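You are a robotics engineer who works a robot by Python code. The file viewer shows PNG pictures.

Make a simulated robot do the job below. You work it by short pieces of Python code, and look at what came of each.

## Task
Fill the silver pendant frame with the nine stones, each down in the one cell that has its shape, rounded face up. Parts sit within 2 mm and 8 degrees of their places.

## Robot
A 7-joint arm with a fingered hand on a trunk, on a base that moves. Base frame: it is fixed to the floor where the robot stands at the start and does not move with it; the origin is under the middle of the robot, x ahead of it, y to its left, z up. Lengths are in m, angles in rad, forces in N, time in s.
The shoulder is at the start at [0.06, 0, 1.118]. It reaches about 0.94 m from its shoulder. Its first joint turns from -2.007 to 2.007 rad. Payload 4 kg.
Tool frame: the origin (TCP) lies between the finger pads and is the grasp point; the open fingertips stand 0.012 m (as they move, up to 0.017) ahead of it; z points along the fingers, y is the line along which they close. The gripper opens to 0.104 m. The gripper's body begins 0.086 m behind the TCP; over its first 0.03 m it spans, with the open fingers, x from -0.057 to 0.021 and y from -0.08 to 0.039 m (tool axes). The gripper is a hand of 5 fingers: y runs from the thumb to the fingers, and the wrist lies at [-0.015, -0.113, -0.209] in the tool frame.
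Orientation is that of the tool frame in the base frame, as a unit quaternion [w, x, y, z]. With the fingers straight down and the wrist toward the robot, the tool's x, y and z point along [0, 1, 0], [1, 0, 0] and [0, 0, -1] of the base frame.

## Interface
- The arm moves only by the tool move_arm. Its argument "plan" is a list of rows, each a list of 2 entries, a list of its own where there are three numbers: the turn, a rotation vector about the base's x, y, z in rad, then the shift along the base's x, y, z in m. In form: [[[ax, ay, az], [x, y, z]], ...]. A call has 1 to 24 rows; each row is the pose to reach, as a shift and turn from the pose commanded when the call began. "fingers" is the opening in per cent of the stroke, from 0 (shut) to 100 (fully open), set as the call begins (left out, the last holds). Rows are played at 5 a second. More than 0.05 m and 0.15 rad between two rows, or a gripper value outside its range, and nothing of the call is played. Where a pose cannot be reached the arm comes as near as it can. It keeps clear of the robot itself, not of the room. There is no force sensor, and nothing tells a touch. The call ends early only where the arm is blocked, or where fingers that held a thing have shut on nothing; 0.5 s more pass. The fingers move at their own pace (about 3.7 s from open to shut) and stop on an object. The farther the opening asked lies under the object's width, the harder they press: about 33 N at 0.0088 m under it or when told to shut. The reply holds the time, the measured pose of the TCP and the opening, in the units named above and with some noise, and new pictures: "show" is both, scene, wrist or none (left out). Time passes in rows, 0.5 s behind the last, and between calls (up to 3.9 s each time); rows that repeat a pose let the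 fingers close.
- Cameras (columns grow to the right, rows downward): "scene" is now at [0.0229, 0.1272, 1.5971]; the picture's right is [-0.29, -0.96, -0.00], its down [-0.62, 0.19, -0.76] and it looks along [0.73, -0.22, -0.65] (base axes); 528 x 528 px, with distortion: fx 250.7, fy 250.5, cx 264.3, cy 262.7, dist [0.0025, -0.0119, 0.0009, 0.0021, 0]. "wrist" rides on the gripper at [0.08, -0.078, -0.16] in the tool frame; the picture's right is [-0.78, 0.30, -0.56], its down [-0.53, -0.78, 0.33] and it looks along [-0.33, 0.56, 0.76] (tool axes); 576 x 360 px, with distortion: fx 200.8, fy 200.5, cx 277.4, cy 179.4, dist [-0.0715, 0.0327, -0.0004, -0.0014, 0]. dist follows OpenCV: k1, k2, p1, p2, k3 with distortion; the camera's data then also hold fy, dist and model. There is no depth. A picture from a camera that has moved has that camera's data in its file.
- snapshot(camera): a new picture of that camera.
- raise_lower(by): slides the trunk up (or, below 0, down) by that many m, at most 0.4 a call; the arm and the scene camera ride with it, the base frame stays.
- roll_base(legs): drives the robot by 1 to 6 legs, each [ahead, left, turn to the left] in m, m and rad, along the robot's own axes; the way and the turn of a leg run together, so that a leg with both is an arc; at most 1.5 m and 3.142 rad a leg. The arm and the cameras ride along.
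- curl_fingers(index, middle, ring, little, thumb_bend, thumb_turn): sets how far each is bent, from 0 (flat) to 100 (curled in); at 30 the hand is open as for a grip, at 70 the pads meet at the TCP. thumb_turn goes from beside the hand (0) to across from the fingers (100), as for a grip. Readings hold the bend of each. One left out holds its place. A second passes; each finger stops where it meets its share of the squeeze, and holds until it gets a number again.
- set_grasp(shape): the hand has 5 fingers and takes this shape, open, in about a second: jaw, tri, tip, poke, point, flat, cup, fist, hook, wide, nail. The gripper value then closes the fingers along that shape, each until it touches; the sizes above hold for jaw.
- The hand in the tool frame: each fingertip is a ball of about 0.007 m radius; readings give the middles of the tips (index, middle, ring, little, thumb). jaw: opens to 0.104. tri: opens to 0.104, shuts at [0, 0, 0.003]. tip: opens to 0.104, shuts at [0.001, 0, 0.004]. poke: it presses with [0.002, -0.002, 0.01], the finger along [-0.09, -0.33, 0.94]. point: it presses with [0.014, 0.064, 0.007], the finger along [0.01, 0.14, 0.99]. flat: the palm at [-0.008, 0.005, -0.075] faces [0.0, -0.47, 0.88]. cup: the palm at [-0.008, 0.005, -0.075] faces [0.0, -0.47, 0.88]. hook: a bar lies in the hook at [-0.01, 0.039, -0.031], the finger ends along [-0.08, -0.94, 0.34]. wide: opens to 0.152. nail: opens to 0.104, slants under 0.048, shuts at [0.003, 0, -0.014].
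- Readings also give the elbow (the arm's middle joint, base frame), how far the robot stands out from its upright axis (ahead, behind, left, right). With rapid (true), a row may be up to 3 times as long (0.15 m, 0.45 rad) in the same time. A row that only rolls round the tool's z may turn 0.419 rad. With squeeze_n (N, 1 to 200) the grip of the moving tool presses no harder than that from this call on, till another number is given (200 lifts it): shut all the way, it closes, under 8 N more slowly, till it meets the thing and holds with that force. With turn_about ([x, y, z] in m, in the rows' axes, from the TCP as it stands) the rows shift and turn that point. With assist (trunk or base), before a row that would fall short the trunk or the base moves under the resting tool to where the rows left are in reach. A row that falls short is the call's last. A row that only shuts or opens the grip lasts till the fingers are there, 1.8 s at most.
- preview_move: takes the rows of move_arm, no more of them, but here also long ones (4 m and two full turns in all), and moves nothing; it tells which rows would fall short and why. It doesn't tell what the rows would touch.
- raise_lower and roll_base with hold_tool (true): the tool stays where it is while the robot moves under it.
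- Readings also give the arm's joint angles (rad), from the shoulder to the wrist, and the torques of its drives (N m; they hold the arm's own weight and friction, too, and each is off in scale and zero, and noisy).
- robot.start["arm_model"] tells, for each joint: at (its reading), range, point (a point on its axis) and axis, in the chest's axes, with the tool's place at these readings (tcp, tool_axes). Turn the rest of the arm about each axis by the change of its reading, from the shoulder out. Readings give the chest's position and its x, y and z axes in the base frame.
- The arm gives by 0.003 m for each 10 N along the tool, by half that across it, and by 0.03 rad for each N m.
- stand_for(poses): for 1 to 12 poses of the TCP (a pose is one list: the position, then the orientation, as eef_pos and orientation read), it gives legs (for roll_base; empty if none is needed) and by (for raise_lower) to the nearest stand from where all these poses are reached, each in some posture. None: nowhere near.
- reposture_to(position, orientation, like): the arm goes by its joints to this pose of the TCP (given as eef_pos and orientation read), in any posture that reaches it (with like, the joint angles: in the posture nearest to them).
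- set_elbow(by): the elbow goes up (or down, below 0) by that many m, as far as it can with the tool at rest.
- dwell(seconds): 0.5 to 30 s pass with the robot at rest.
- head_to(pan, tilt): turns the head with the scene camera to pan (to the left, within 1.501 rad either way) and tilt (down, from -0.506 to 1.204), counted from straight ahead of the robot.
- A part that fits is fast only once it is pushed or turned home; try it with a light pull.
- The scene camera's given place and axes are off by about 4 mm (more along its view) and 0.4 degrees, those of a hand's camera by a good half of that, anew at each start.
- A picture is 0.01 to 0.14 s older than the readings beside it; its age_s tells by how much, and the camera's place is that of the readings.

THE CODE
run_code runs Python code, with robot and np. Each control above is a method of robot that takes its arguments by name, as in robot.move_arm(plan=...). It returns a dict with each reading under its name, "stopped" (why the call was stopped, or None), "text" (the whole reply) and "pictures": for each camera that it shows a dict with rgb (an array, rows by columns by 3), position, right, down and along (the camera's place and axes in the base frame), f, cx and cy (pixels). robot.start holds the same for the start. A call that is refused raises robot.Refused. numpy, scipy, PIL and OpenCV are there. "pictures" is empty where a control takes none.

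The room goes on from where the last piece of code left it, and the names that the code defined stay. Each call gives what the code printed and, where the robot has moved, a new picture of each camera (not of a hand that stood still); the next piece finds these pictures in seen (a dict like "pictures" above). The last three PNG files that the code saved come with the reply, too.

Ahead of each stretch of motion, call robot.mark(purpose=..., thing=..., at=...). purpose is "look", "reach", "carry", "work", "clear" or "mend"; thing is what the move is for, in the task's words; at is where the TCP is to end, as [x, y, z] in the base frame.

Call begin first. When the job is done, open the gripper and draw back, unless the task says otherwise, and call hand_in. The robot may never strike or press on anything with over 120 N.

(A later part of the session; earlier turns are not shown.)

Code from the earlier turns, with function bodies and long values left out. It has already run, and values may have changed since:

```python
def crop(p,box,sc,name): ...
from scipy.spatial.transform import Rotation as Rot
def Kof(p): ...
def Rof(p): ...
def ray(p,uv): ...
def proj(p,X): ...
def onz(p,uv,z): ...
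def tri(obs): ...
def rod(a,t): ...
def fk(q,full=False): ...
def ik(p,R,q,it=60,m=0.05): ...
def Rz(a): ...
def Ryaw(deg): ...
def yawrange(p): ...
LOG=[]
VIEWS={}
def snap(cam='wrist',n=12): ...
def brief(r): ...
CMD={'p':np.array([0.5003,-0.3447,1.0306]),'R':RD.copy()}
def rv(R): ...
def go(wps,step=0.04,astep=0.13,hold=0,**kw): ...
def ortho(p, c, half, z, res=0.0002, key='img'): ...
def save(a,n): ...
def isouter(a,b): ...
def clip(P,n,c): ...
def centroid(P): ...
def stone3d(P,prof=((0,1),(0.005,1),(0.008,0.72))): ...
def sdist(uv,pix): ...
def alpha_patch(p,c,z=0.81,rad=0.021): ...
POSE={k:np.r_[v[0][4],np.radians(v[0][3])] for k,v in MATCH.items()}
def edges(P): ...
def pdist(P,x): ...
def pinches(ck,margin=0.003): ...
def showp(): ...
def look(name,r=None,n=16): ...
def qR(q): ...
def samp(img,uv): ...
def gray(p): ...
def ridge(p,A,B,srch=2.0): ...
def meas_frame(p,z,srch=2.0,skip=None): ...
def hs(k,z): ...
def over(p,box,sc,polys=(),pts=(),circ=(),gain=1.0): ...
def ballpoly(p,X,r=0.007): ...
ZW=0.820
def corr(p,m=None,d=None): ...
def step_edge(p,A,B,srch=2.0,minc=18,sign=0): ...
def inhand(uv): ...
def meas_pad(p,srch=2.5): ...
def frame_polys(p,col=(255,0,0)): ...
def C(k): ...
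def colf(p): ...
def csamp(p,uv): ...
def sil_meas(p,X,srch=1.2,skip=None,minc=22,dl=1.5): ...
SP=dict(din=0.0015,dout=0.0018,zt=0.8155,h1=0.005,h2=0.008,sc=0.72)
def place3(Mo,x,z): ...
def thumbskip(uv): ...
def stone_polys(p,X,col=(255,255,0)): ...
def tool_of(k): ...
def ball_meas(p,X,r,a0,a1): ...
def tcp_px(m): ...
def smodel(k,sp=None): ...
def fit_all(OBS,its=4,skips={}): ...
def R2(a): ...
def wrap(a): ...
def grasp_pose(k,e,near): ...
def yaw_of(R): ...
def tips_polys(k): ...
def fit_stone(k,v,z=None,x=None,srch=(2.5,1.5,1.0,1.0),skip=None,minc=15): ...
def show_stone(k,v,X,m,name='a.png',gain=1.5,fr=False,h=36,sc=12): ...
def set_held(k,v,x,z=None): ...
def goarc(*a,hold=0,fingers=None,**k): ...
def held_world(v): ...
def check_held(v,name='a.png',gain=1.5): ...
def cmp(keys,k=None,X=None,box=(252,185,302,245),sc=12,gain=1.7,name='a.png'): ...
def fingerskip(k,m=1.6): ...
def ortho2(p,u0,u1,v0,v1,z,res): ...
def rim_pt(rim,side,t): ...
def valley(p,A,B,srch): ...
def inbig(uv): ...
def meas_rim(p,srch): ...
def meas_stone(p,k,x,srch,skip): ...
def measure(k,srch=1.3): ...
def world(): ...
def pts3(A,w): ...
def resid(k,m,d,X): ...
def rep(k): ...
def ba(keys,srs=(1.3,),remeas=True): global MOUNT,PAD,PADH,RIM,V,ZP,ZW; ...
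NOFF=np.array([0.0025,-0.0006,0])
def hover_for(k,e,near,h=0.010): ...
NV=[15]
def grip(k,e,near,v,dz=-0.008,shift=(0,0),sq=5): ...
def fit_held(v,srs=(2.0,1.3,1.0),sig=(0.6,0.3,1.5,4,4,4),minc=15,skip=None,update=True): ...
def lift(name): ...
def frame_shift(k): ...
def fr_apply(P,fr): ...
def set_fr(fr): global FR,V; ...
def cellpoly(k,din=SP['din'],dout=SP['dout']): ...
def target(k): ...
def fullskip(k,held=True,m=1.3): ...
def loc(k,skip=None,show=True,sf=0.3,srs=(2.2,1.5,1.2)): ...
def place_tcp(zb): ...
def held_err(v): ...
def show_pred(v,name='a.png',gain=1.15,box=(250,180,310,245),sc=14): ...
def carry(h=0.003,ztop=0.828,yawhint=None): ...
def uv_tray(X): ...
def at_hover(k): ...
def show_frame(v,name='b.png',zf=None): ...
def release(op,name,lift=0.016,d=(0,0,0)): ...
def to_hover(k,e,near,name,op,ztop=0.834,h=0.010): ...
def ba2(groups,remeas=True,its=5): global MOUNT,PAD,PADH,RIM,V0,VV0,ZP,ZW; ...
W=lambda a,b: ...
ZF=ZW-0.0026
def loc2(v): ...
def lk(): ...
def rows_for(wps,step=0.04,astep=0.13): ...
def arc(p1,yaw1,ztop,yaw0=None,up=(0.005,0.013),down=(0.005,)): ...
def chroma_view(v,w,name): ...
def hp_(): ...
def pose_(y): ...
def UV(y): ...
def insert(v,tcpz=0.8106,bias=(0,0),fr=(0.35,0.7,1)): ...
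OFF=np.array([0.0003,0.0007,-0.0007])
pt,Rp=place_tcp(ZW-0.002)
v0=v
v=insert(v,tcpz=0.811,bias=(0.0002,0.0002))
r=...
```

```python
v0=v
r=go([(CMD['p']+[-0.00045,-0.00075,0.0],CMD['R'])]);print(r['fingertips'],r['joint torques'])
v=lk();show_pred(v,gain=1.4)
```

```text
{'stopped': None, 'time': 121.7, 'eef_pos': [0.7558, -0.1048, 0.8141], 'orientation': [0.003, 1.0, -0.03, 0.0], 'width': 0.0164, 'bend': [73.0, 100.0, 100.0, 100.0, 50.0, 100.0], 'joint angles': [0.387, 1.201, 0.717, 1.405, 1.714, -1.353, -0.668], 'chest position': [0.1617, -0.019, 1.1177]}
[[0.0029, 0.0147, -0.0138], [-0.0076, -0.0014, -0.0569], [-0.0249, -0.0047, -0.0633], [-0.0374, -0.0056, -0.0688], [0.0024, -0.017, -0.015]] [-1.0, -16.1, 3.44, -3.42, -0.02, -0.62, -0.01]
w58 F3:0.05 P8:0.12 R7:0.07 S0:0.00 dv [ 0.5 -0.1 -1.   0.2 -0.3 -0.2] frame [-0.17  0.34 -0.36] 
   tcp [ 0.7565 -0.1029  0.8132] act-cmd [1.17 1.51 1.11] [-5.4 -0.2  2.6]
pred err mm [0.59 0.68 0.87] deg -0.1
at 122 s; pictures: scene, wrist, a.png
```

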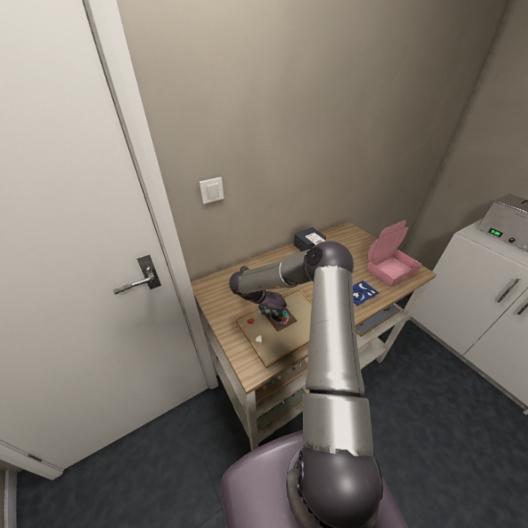

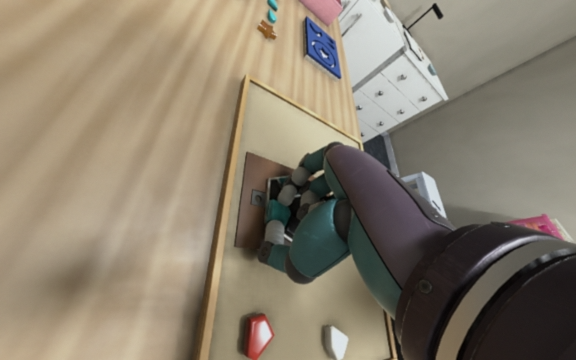

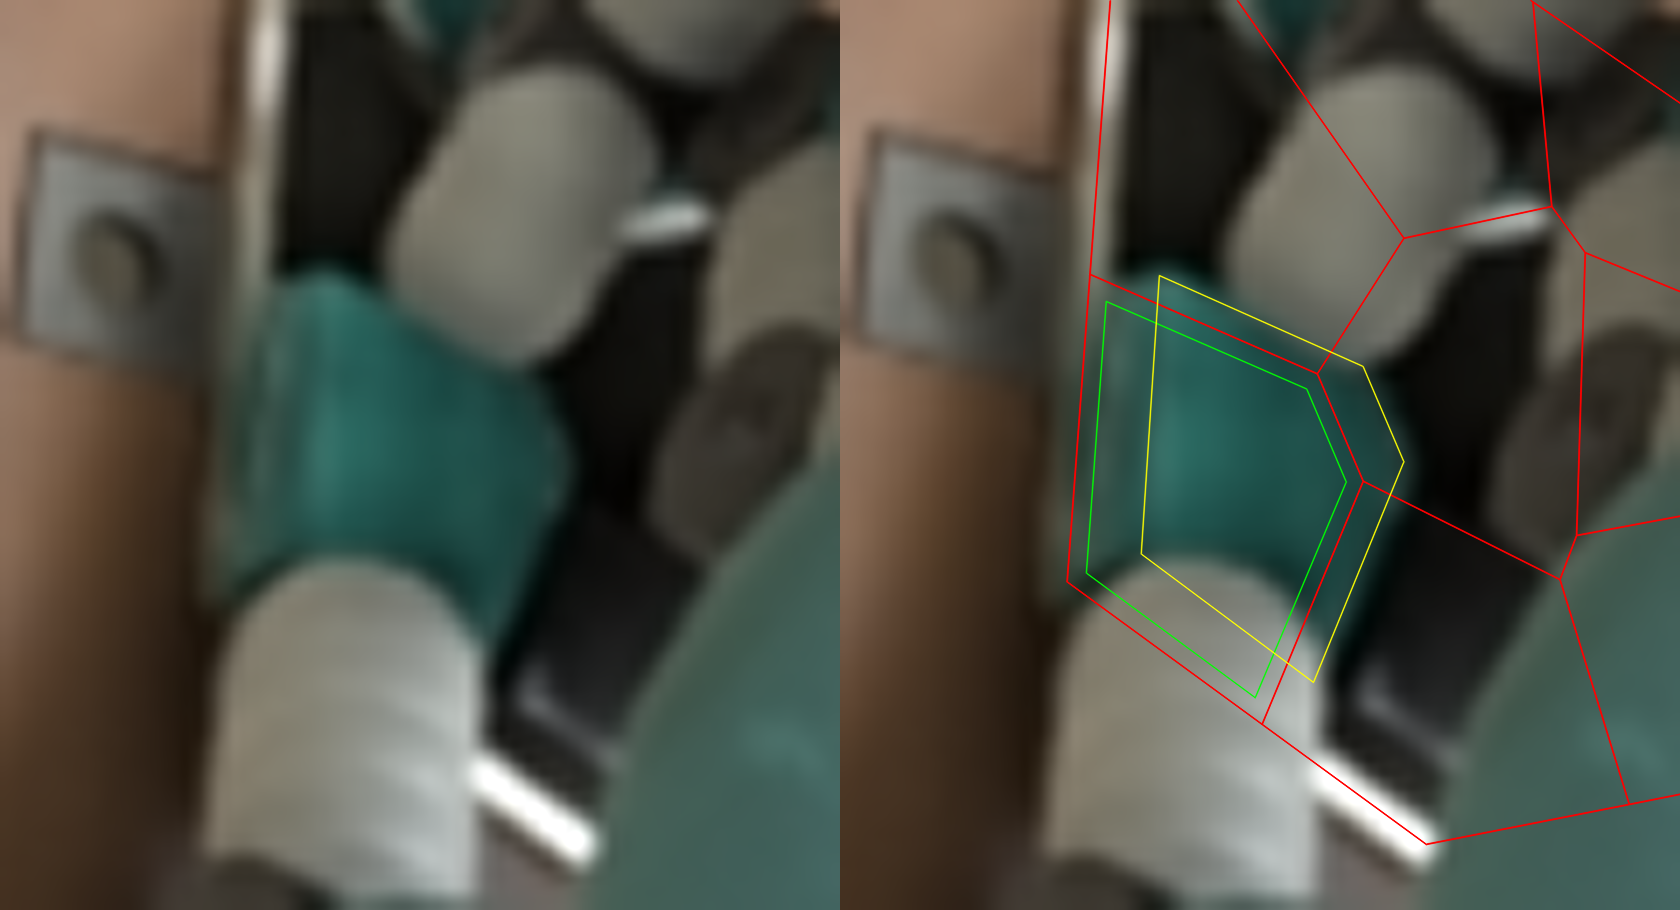

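```python
v0=v
P,R=CMD['p'].copy(),CMD['R']
r=go([(P+[0,0,0.0012],R),(P+[0.0001,0.0001,0.0026],R),(P+[0.0001,0.0001,0.0030],R),(P+[0.0001,0.0001,0.0015],R),(P+[0.0001,0.0001,0.0],R),(P+[0.0001,0.0001,-0.0009],R)]);print(r['fingertips'],r['joint torques'])
v=lk();show_pred(v,gain=1.4);cmp([v0,v],name='b.png',gain=1.3,sc=10)
```

```text
{'stopped': None, 'time': 123.0, 'eef_pos': [0.755, -0.1065, 0.8139], 'orientation': [0.003, 1.0, -0.031, 0.0], 'width': 0.0163, 'bend': [73.0, 100.0, 100.0, 100.0, 50.0, 100.0], 'joint angles': [0.389, 1.201, 0.717, 1.407, 1.714, -1.351, -0.668], 'chest position': [0.1614, -0.019, 1.1178]}
[[0.0029, 0.0147, -0.0138], [-0.0076, -0.0014, -0.0569], [-0.0249, -0.0047, -0.0633], [-0.0374, -0.0056, -0.0688], [0.0024, -0.017, -0.015]] [-1.47, -14.85, 3.41, -3.65, -0.15, -0.21, -0.01]
w59 F5:0.07 P8:0.11 R7:0.03 S0:0.00 dv [ 1.4 -0.8  1.  -0.3 -0.1  0.1] frame [-0.12  0.4  -0.47] 
   tcp [ 0.7558 -0.1039  0.813 ] act-cmd [0.32 0.32 1.88] [-4.9 -2.7  0.8]
pred err mm [-0.26 -0.43  0.73] deg -0.1
at 123 s; pictures: scene, wrist, a.png, b.png
```

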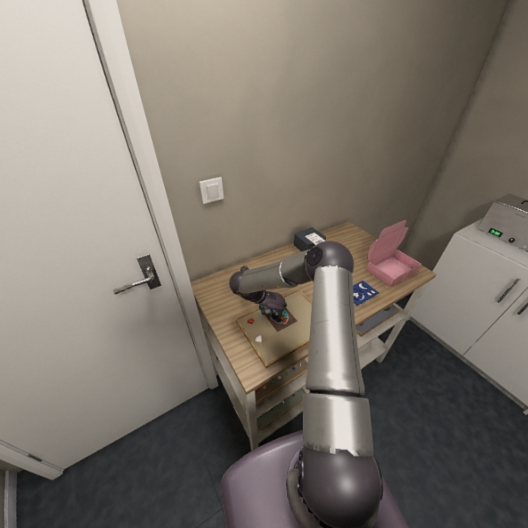

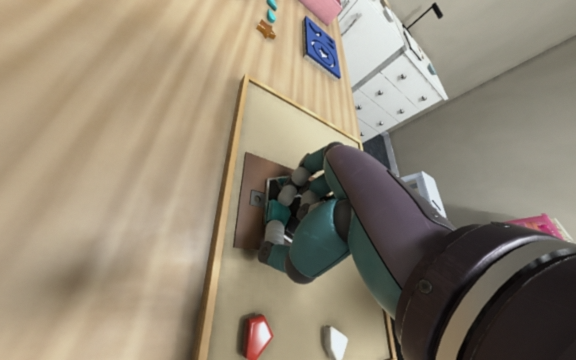

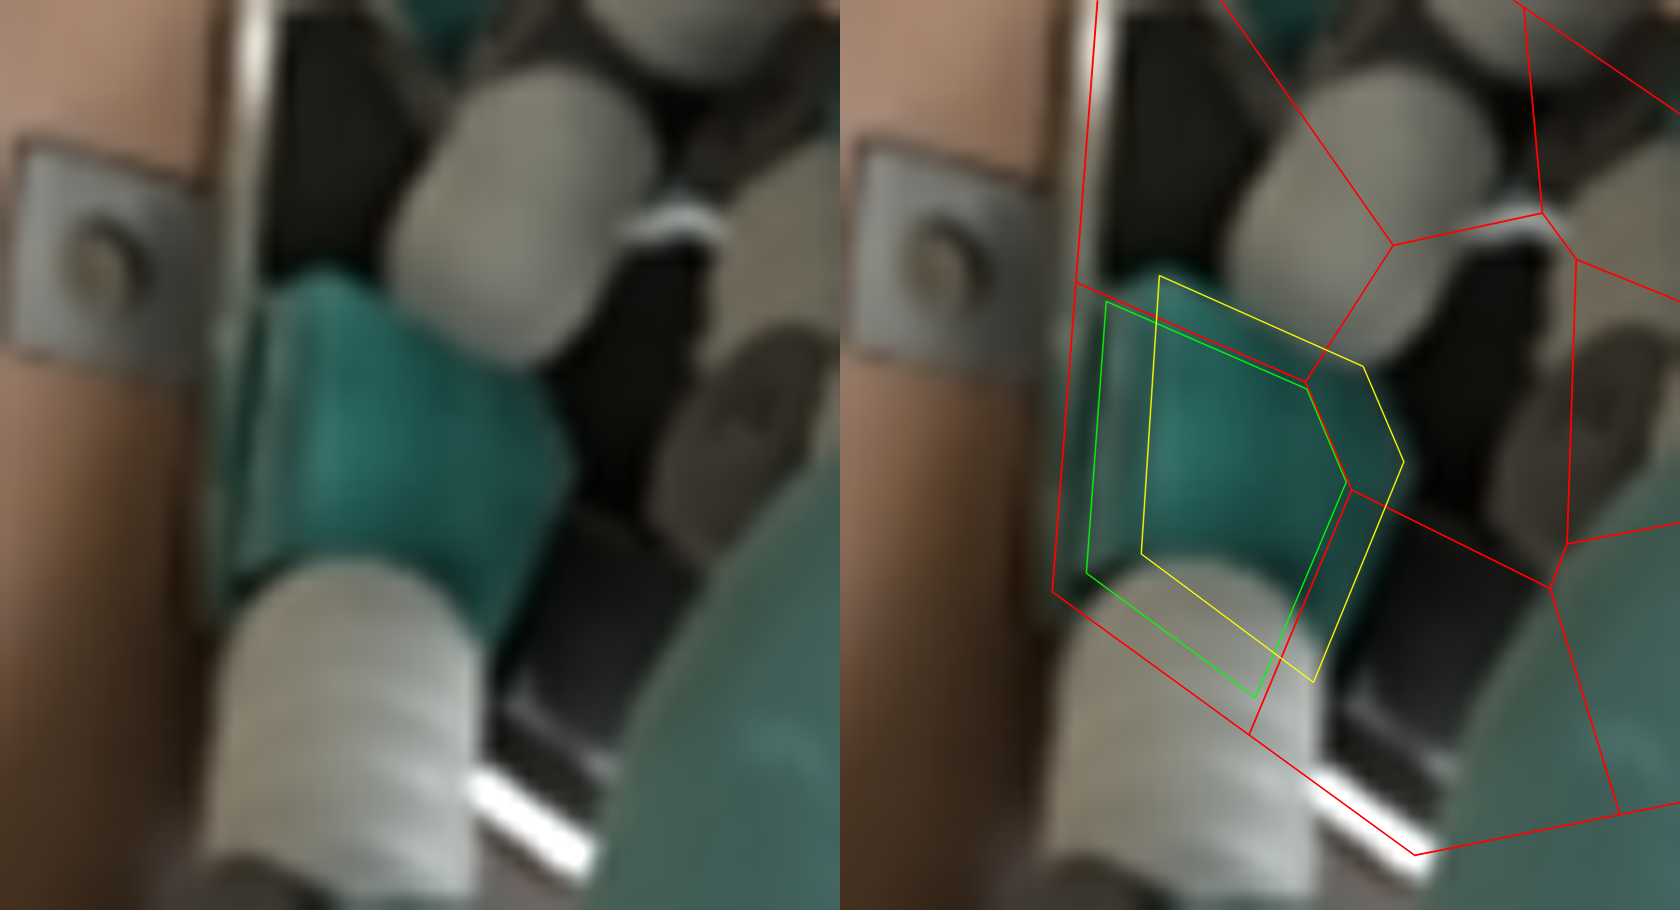

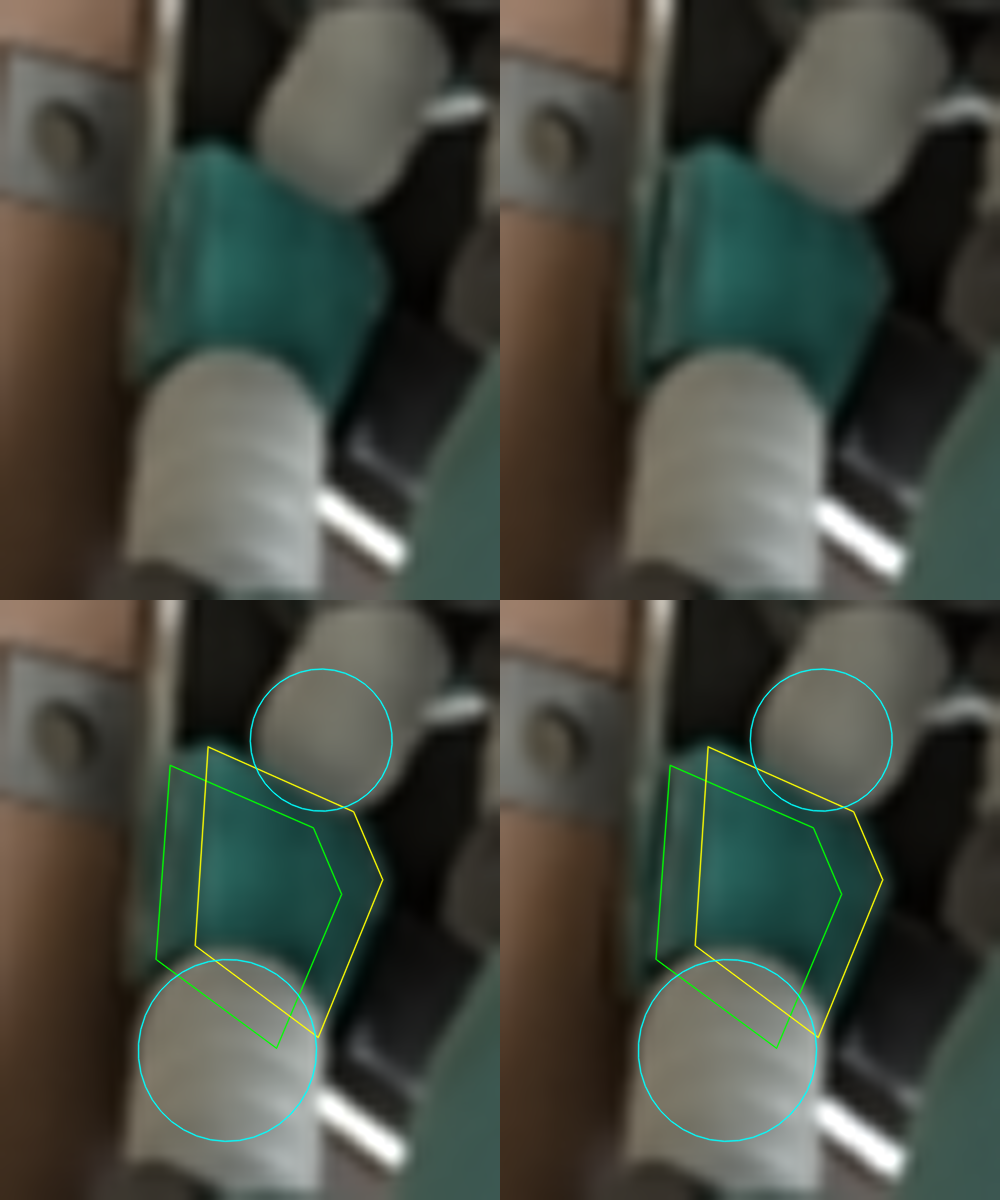

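```python
v0=v
P,R=CMD['p'].copy(),CMD['R']
r=go([(P+[0.0002,0.00025,0.002],R),(P+[0.00048,0.00062,0.0034],R)]);print(r['fingertips'],r['joint torques'])
v=lk();show_pred(v,gain=1.4)
```

```text
{'stopped': None, 'time': 123.7, 'eef_pos': [0.755, -0.1061, 0.8143], 'orientation': [0.002, 1.0, -0.031, 0.0], 'width': 0.016, 'bend': [73.0, 100.0, 100.0, 100.0, 50.0, 100.0], 'joint angles': [0.389, 1.199, 0.717, 1.408, 1.717, -1.351, -0.67], 'chest position': [0.1618, -0.0191, 1.1176]}
[[0.0029, 0.0147, -0.0138], [-0.0076, -0.0014, -0.0569], [-0.0249, -0.0047, -0.0633], [-0.0374, -0.0056, -0.0688], [0.0024, -0.017, -0.015]] [-1.29, -17.71, 4.58, -3.6, -0.3, -0.56, -0.07]
w60 F3:0.05 P8:0.10 R7:0.03 S0:0.00 dv [ 1.5 -0.7  1.1 -0.4 -0.1  0.1] frame [-0.18  0.39 -0.49] 
   tcp [ 0.7558 -0.1036  0.8135] act-cmd [-0.14  0.01 -1.  ] [-3.  -1.2  1.1]
pred err mm [-0.18 -0.11  1.25] deg -0.1
at 124 s; pictures: scene, wrist, a.png
```

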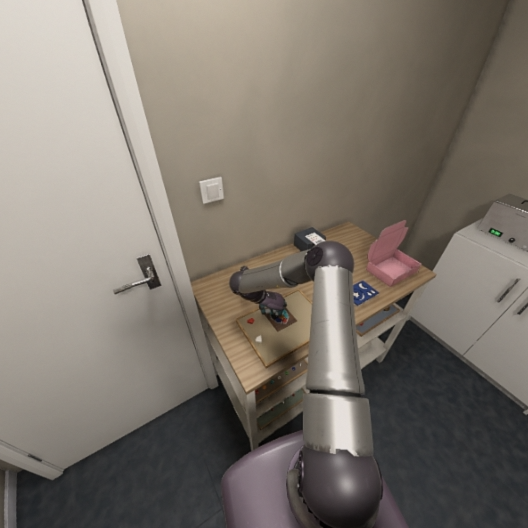

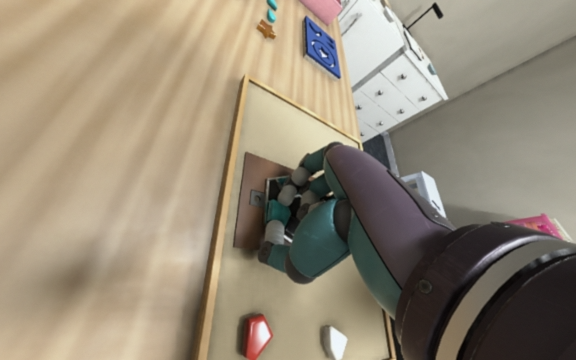

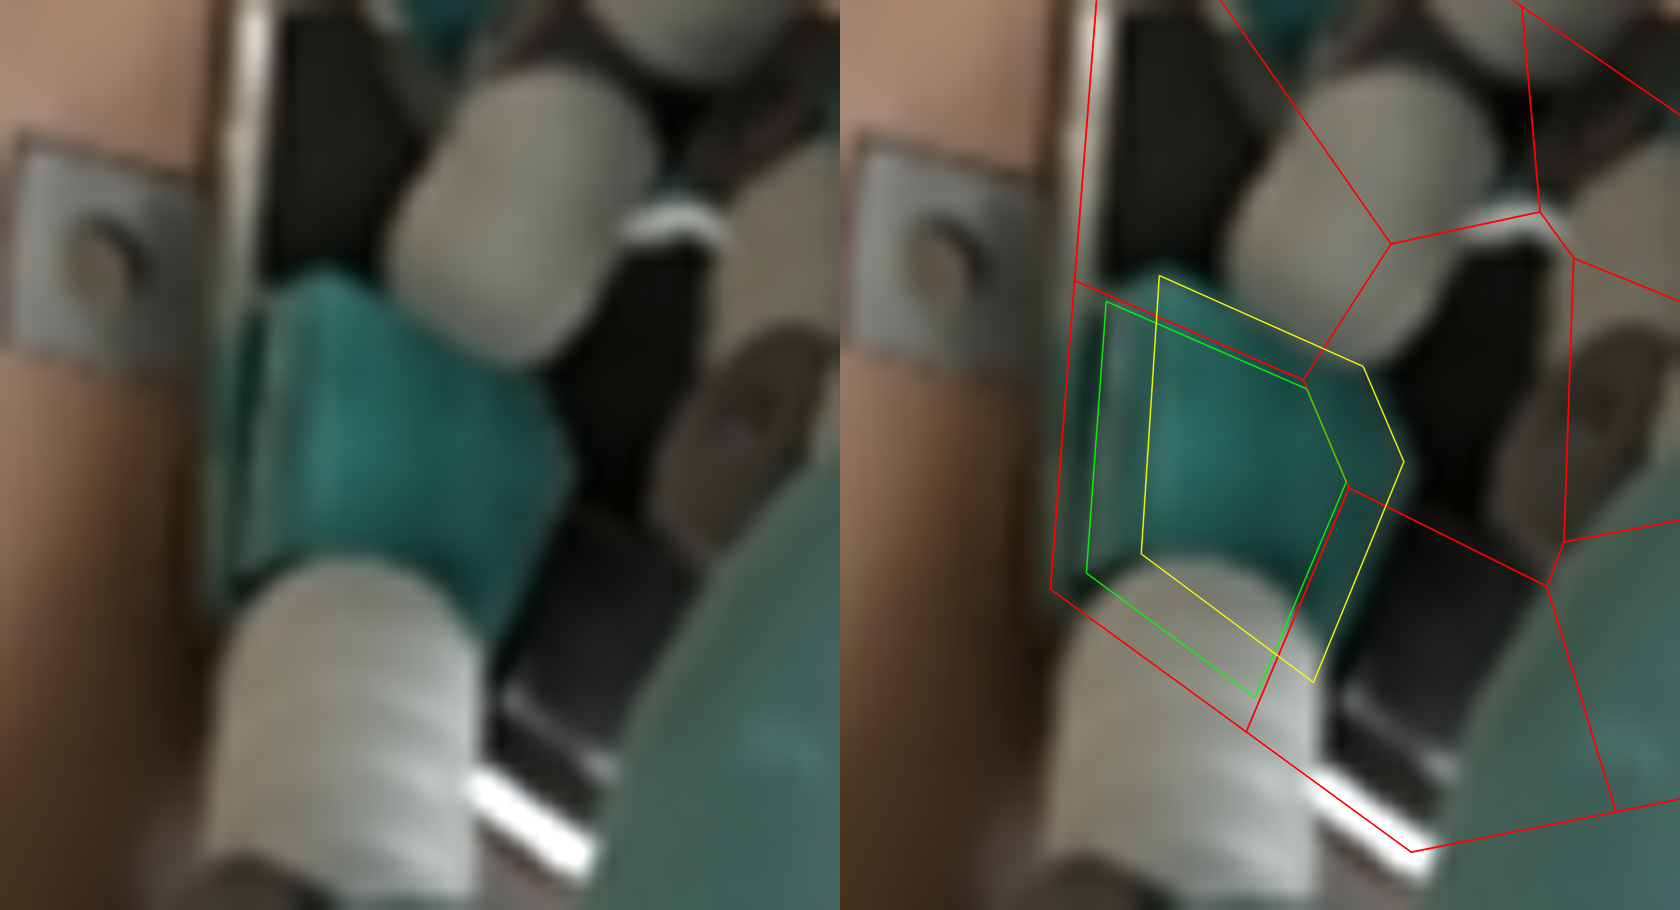

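```python
v0=v
P,R=CMD['p'].copy(),CMD['R']
r=go([(P+[0.00005,0,-0.0012],R),(P+[0.0001,0,-0.0024],R),(P+[0.0001,0,-0.0032],R)]);print(r['fingertips'],r['joint torques'])
v=lk();show_pred(v,gain=1.4)
```

```text
{'stopped': None, 'time': 124.5, 'eef_pos': [0.7549, -0.1046, 0.8135], 'orientation': [0.003, 1.0, -0.031, 0.0], 'width': 0.016, 'bend': [73.0, 100.0, 100.0, 100.0, 50.0, 100.0], 'joint angles': [0.387, 1.201, 0.717, 1.405, 1.716, -1.351, -0.67], 'chest position': [0.1615, -0.0189, 1.1178]}
[[0.0029, 0.0147, -0.0138], [-0.0076, -0.0014, -0.0569], [-0.0249, -0.0047, -0.0633], [-0.0374, -0.0056, -0.0688], [0.0024, -0.017, -0.015]] [-1.62, -15.11, 3.46, -4.07, -0.25, -0.34, 0.01]
w61 F3:0.01 P8:0.07 R7:0.04 S0:0.00 dv [ 0.6  0.  -0.5  0.1 -0.1  0. ] frame [-0.19  0.38 -0.49] 
   tcp [ 0.7564 -0.1032  0.8129] act-cmd [0.38 0.45 1.51] [-4.8 -2.1 -0.7]
pred err mm [0.45 0.35 0.56] deg -0.2
at 125 s; pictures: scene, wrist, a.png
```

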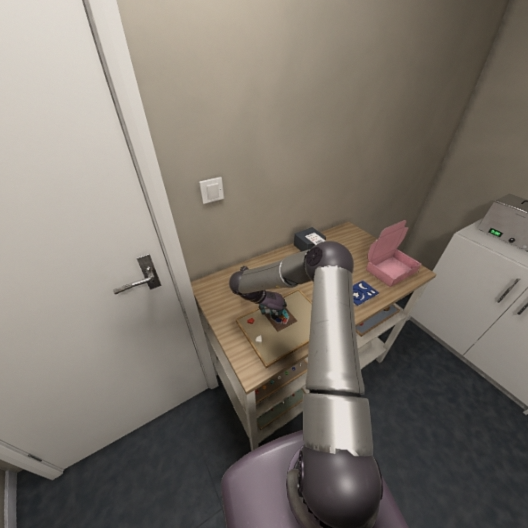

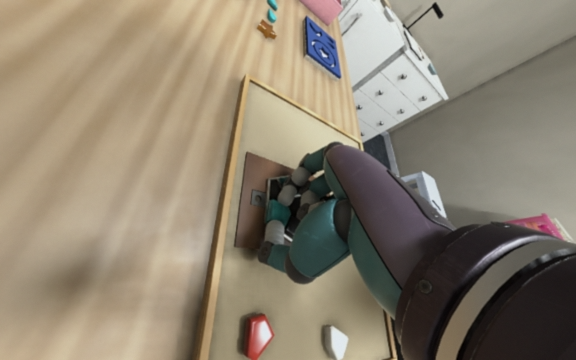

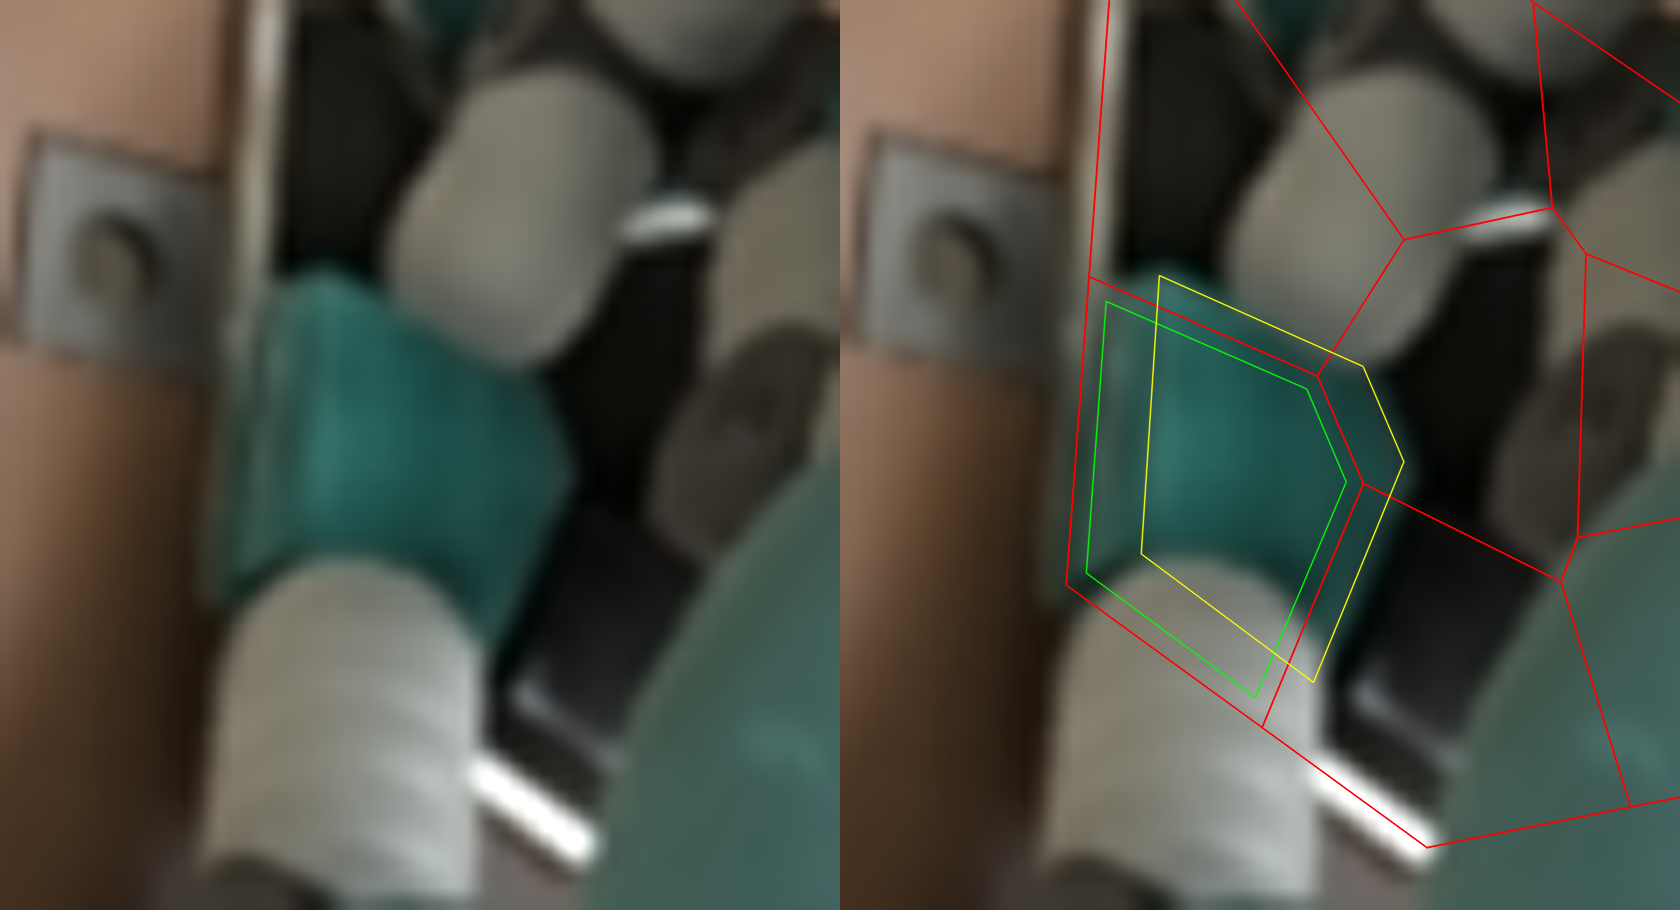

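```python
r=release(25,'near turquoise stone',lift=0.018)
v=lk();show_frame(v,'c.png')
```

```text
{'stopped': None, 'time': 126.5, 'eef_pos': [0.7573, -0.1049, 0.8298], 'orientation': [0.001, 1.0, -0.031, 0.0], 'width': 0.0269, 'bend': [71.0, 94.0, 97.0, 98.0, 50.0, 100.0], 'joint angles': [0.396, 1.169, 0.731, 1.415, 1.735, -1.365, -0.686], 'chest position': [0.1618, -0.0191, 1.1177]}
dropped ['red1']
w62 F5:0.07 P8:0.10 R6:0.04 S0:0.00 dv [ 0.5  0.1 -0.1 -0.1 -0.1 -0.1] frame [-0.17  0.23 -0.59] 
   tcp [ 0.7568 -0.103   0.8286] act-cmd [ 0.72  0.67 -0.76] [-0.4  0.3  0. ]
at 127 s; pictures: scene, wrist, c.png
```

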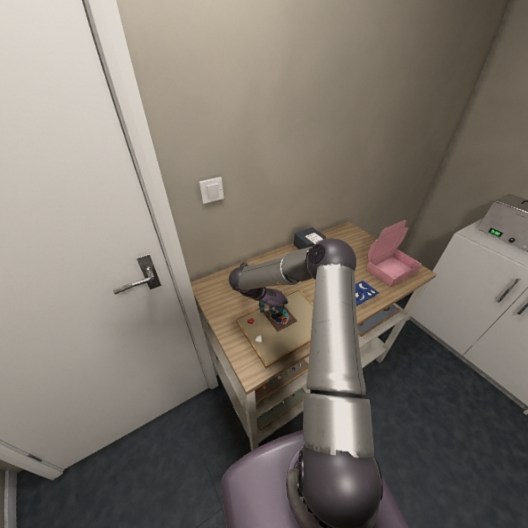

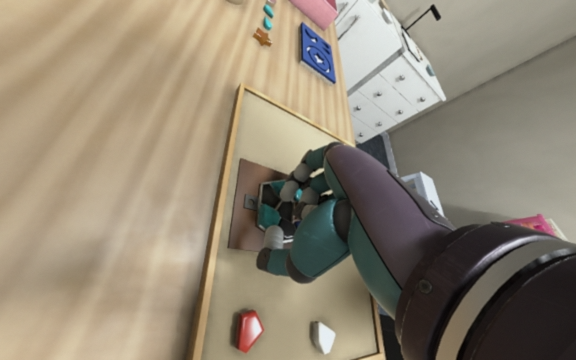

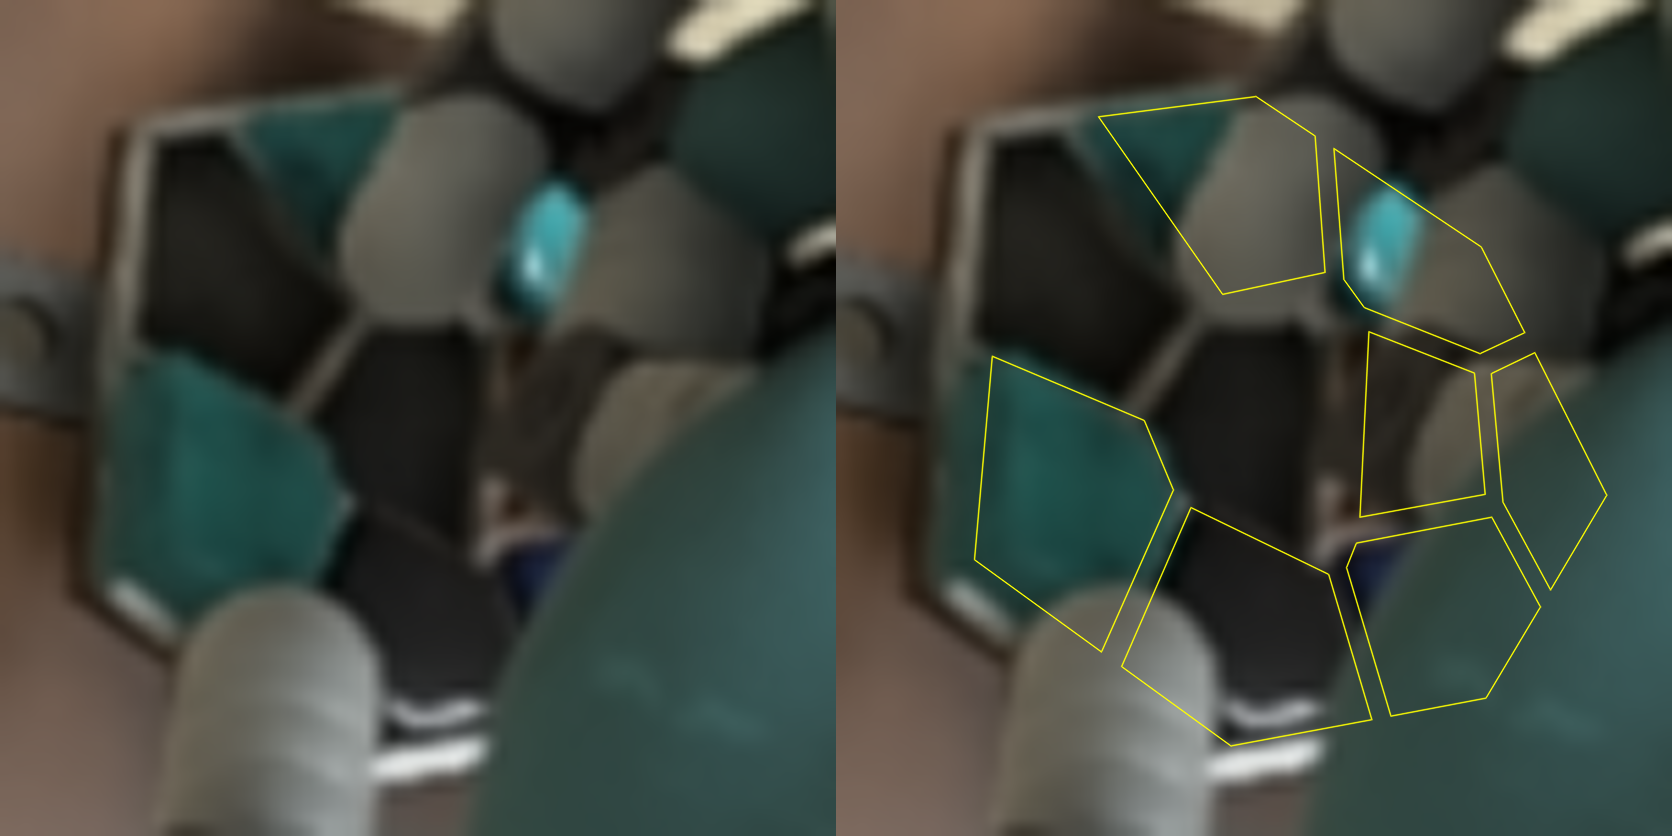

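```python
print(NOFF,SP)
for k,e,near in (('red1',(0,3),132),('white',(1,4),63)):
    print(k,grasp_pose(k,e,near),POSE[k],target(k))
```

```text
[ 0.0025 -0.0006  0.    ] {'din': np.float64(0.0011837341058589521), 'dout': np.float64(0.0016000925700017387), 'zt': np.float64(0.8128084896584493), 'h1': np.float64(0.0064973105555921435), 'h2': np.float64(0.006354891289266863), 'sc': np.float64(0.9767810160914838)}
red1 (array([ 0.7409, -0.0165]), np.float64(131.7417012410691), {'e': (0, 3), 'w': np.float64(31.17581133941618), 'an': np.float64(15.682744923364105), 'off': np.float64(0.0032182851566980846), 'mg': np.float64(0.0060761912553000275), 'p1': array([ 0.7712, -0.1228]), 'p2': array([ 0.7508, -0.1225]), 'b1': array([ 0.7776, -0.1211]), 'b2': array([ 0.7443, -0.1206]), 'dir': np.float64(-0.8835573381513165), 'width': np.float64(0.019295939995144056)}) [ 0.7437 -0.0122  2.3147] [ 0.7621 -0.1259 -0.0103]
white (array([ 0.6622, -0.0211]), np.float64(63.43640114686336), {'e': (1, 4), 'w': np.float64(28.7345155458208), 'an': np.float64(14.521009864084204), 'off': np.float64(0.00022317345425315426), 'mg': np.float64(0.006401347934139857), 'p1': array([ 0.7484, -0.1221]), 'p2': array([ 0.7298, -0.1213]), 'b1': array([ 0.7548, -0.124 ]), 'b2': array([ 0.7232, -0.1227]), 'dir': np.float64(-2.2529859688649063), 'width': np.float64(0.017656761614549946)}) [ 0.6608 -0.0208  1.1465] [ 0.7385 -0.1217 -0.0103]
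at 127 s; pictures: none, as the robot has not moved
```

```python
k,e,near='red1',(0,3),132
OFF[:]=[0,-0.0002,-0.0005]
hp,yaw,g=hover_for(k,e,near,0.010);print(hp,yaw)
p0=CMD['p'].copy();y0=yaw_of(CMD['R']);p1=hp-OFF
n=24;w=np.ones(n);w[0]=w[-1]=.5;f=np.cumsum(w)/w.sum();wps=[]
for i,t in enumerate(f):
    u=(i+1)/n;z=p0[2]+(p1[2]-p0[2])*u;z+=max(0,0.838-z)*min(1,2.2*np.sin(np.pi*u))
    wps.append((np.r_[(p0+(p1-p0)*t)[:2],z],Ryaw(y0+(yaw-y0)*t)))
rows,_,_=rows_for(wps,0.049,0.18);print(len(rows),robot.preview_move(plan=rows)['text'])
```

```text
[ 0.7424 -0.0144  0.8228] 131.7417012410691
24 every row is in reach
fingertips at the last pose, as now bent (base frame): [[0.726, -0.001, 0.836], [0.75, -0.013, 0.871], [0.765, -0.005, 0.881], [0.775, 0.002, 0.887], [0.754, -0.032, 0.838]]
at 127 s; pictures: scene, wrist
```

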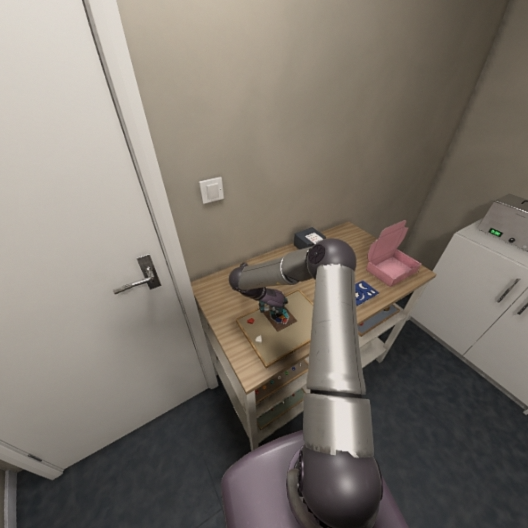

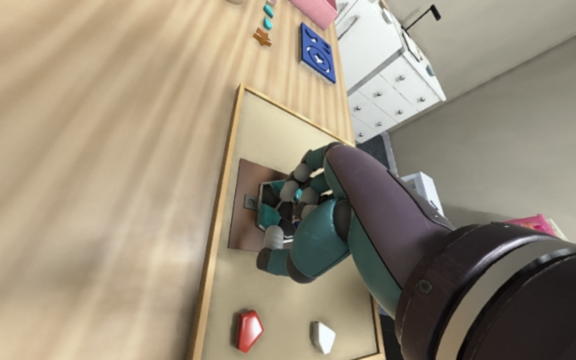

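```python
robot.mark(purpose='reach',thing='large red stone',at=[hp[0],hp[1],0.806])
y1=y0+23*8.35;print(y1)
r=goarc(p1+[0,0,0.008],y1,0.838,up=(),down=(),fingers=29);print(r['fingertips'],r['joint torques'])
v,x=at_hover('red1')
```

```text
98.5885650716922
{'stopped': None, 'time': 131.8, 'eef_pos': [0.7412, -0.0154, 0.8312], 'orientation': [-0.001, -0.074, 0.997, -0.002], 'width': 0.0289, 'bend': [70.0, 93.0, 95.0, 96.0, 50.0, 100.0], 'joint angles': [0.377, 1.103, 0.323, 1.26, 0.361, 1.061, -2.131], 'chest position': [0.1627, -0.0201, 1.1174]}
[[0.0015, 0.0222, -0.0136], [-0.0081, -0.0046, -0.0468], [-0.0242, -0.0072, -0.0556], [-0.0365, -0.0086, -0.0611], [0.0021, -0.0232, -0.0154]] [-1.79, -17.76, 2.94, -5.96, 0.54, 0.51, -0.06]
w63 F9:0.13 P7:0.07 R11:0.06 S0:0.00 dv [-0.7 -0.5 -0.  -0.2  0.1  0.4] frame [-0.4  -0.25 -0.5 ] 
   tcp [ 0.7415 -0.0148  0.8305] act-cmd [-0.89 -0.57 -0.79] [-3.6 -0.8 -2.3]
red1 w63 n 36 mean 0.03 sd 0.15 [ 0.7436 -0.0122] rot 133.6
was [ 0.7437 -0.0122] 132.62525857922043
at 132 s; pictures: scene, wrist, a.png, b.png
```

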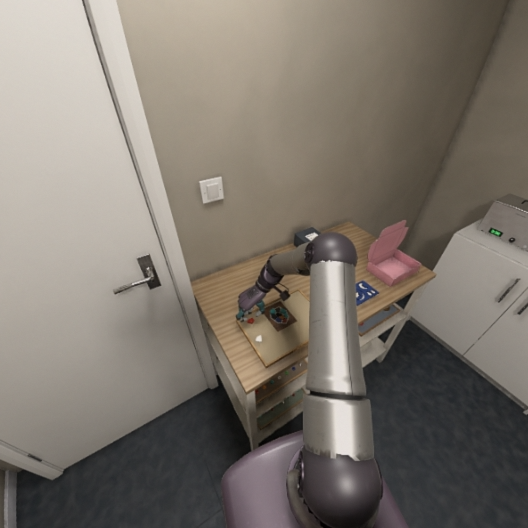

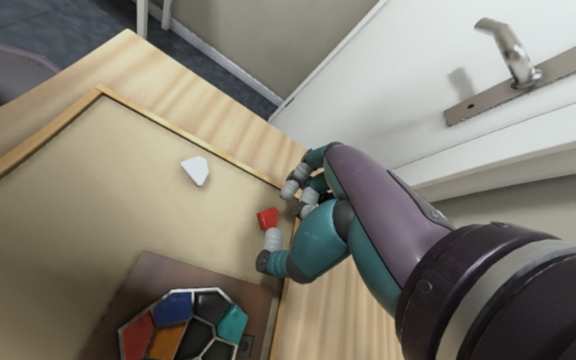

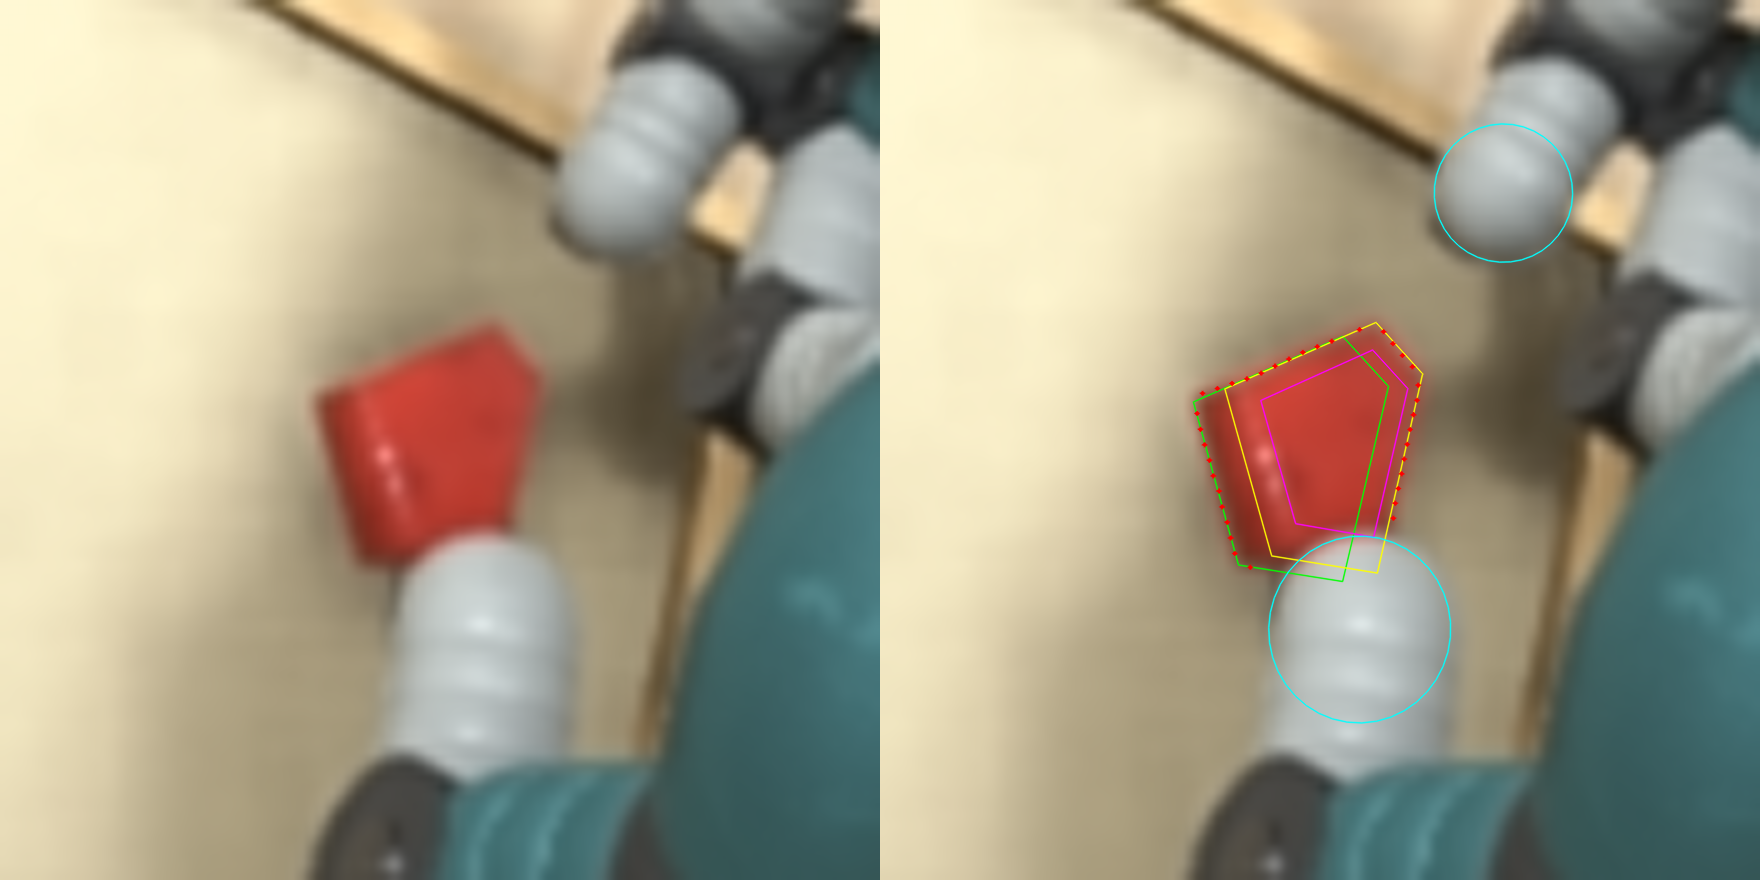

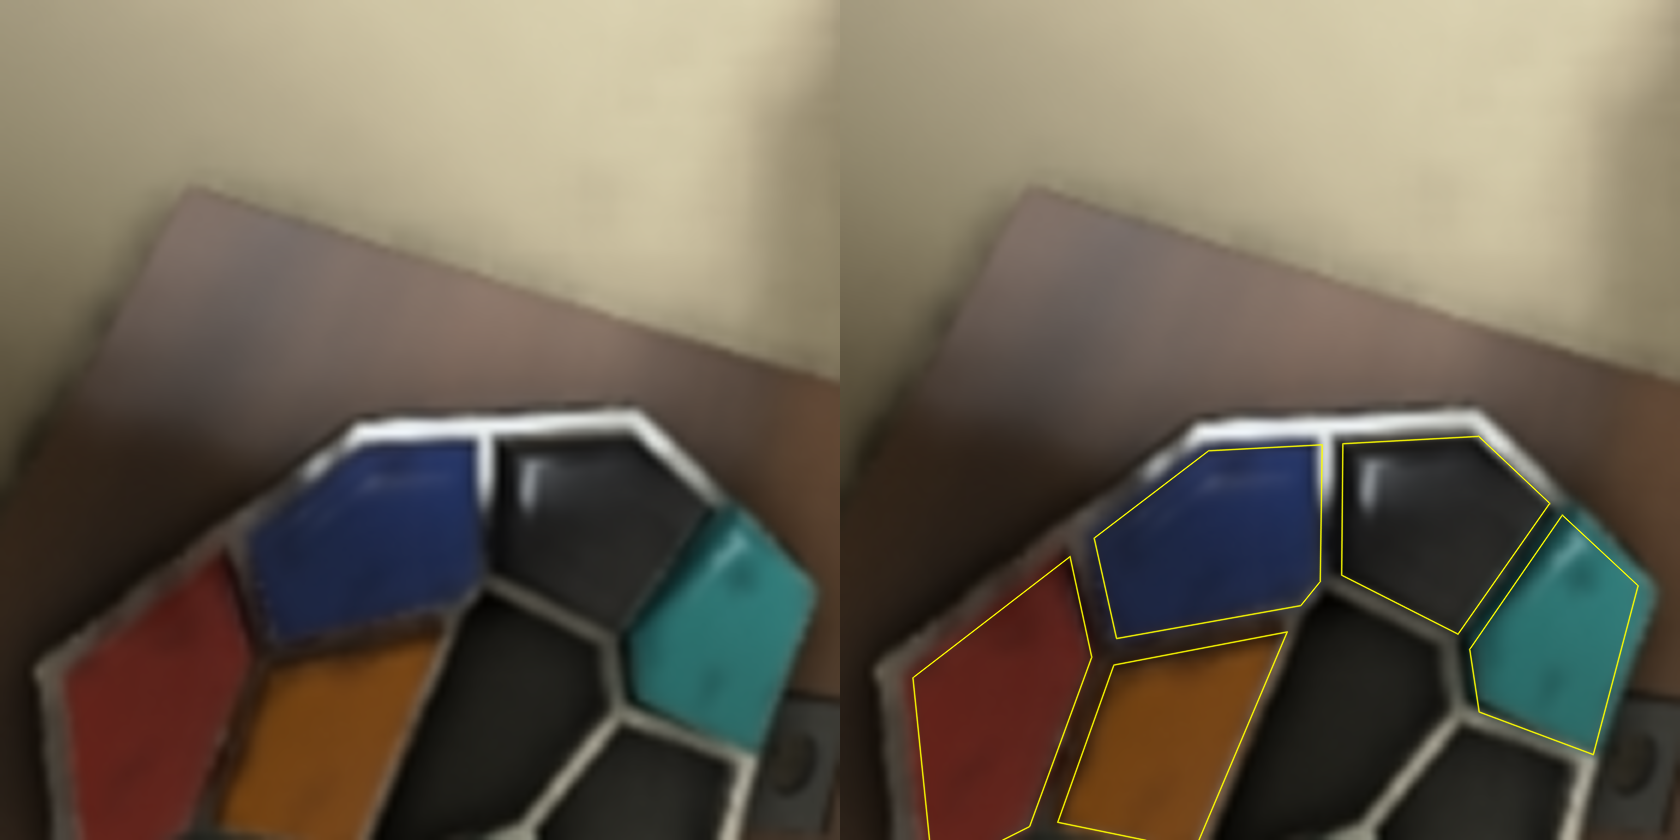

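```python
POSE['red1']=x
def pose6(k,y):
    t=target(k);Mo=smodel(k);R=Rot.from_rotvec(np.radians(y[3:])).as_matrix()@Rz(t[2]);return Mo@R.T+np.r_[t[:2],ZF]+y[:3]*1e-3
def show6(k,vs,ys,name='a.png',h=30,sc=9,gain=1.3):
    rows=[]
    for v in vs:
        pc=C(v);c=proj(pc,pose6(k,np.zeros(6))).mean(0).astype(int);c=np.clip(c,h,[575-h,359-h]);box=(c[0]-h,c[1]-h,c[0]+h,c[1]+h)
        rows.append(np.hstack([over(pc,box,sc,gain=gain)]+[over(pc,box,sc,frame_polys(pc)+stone_polys(pc,pose6(k,np.array(y,float)))[:2],gain=gain) for y in ys]))
    save(np.vstack(rows),name)
show6('tq1',['w62','w63'],[[0,0,0,0,0,0],[0,0,2.6,0,0,0]])
```

```text
at 132 s; pictures: a.png
```

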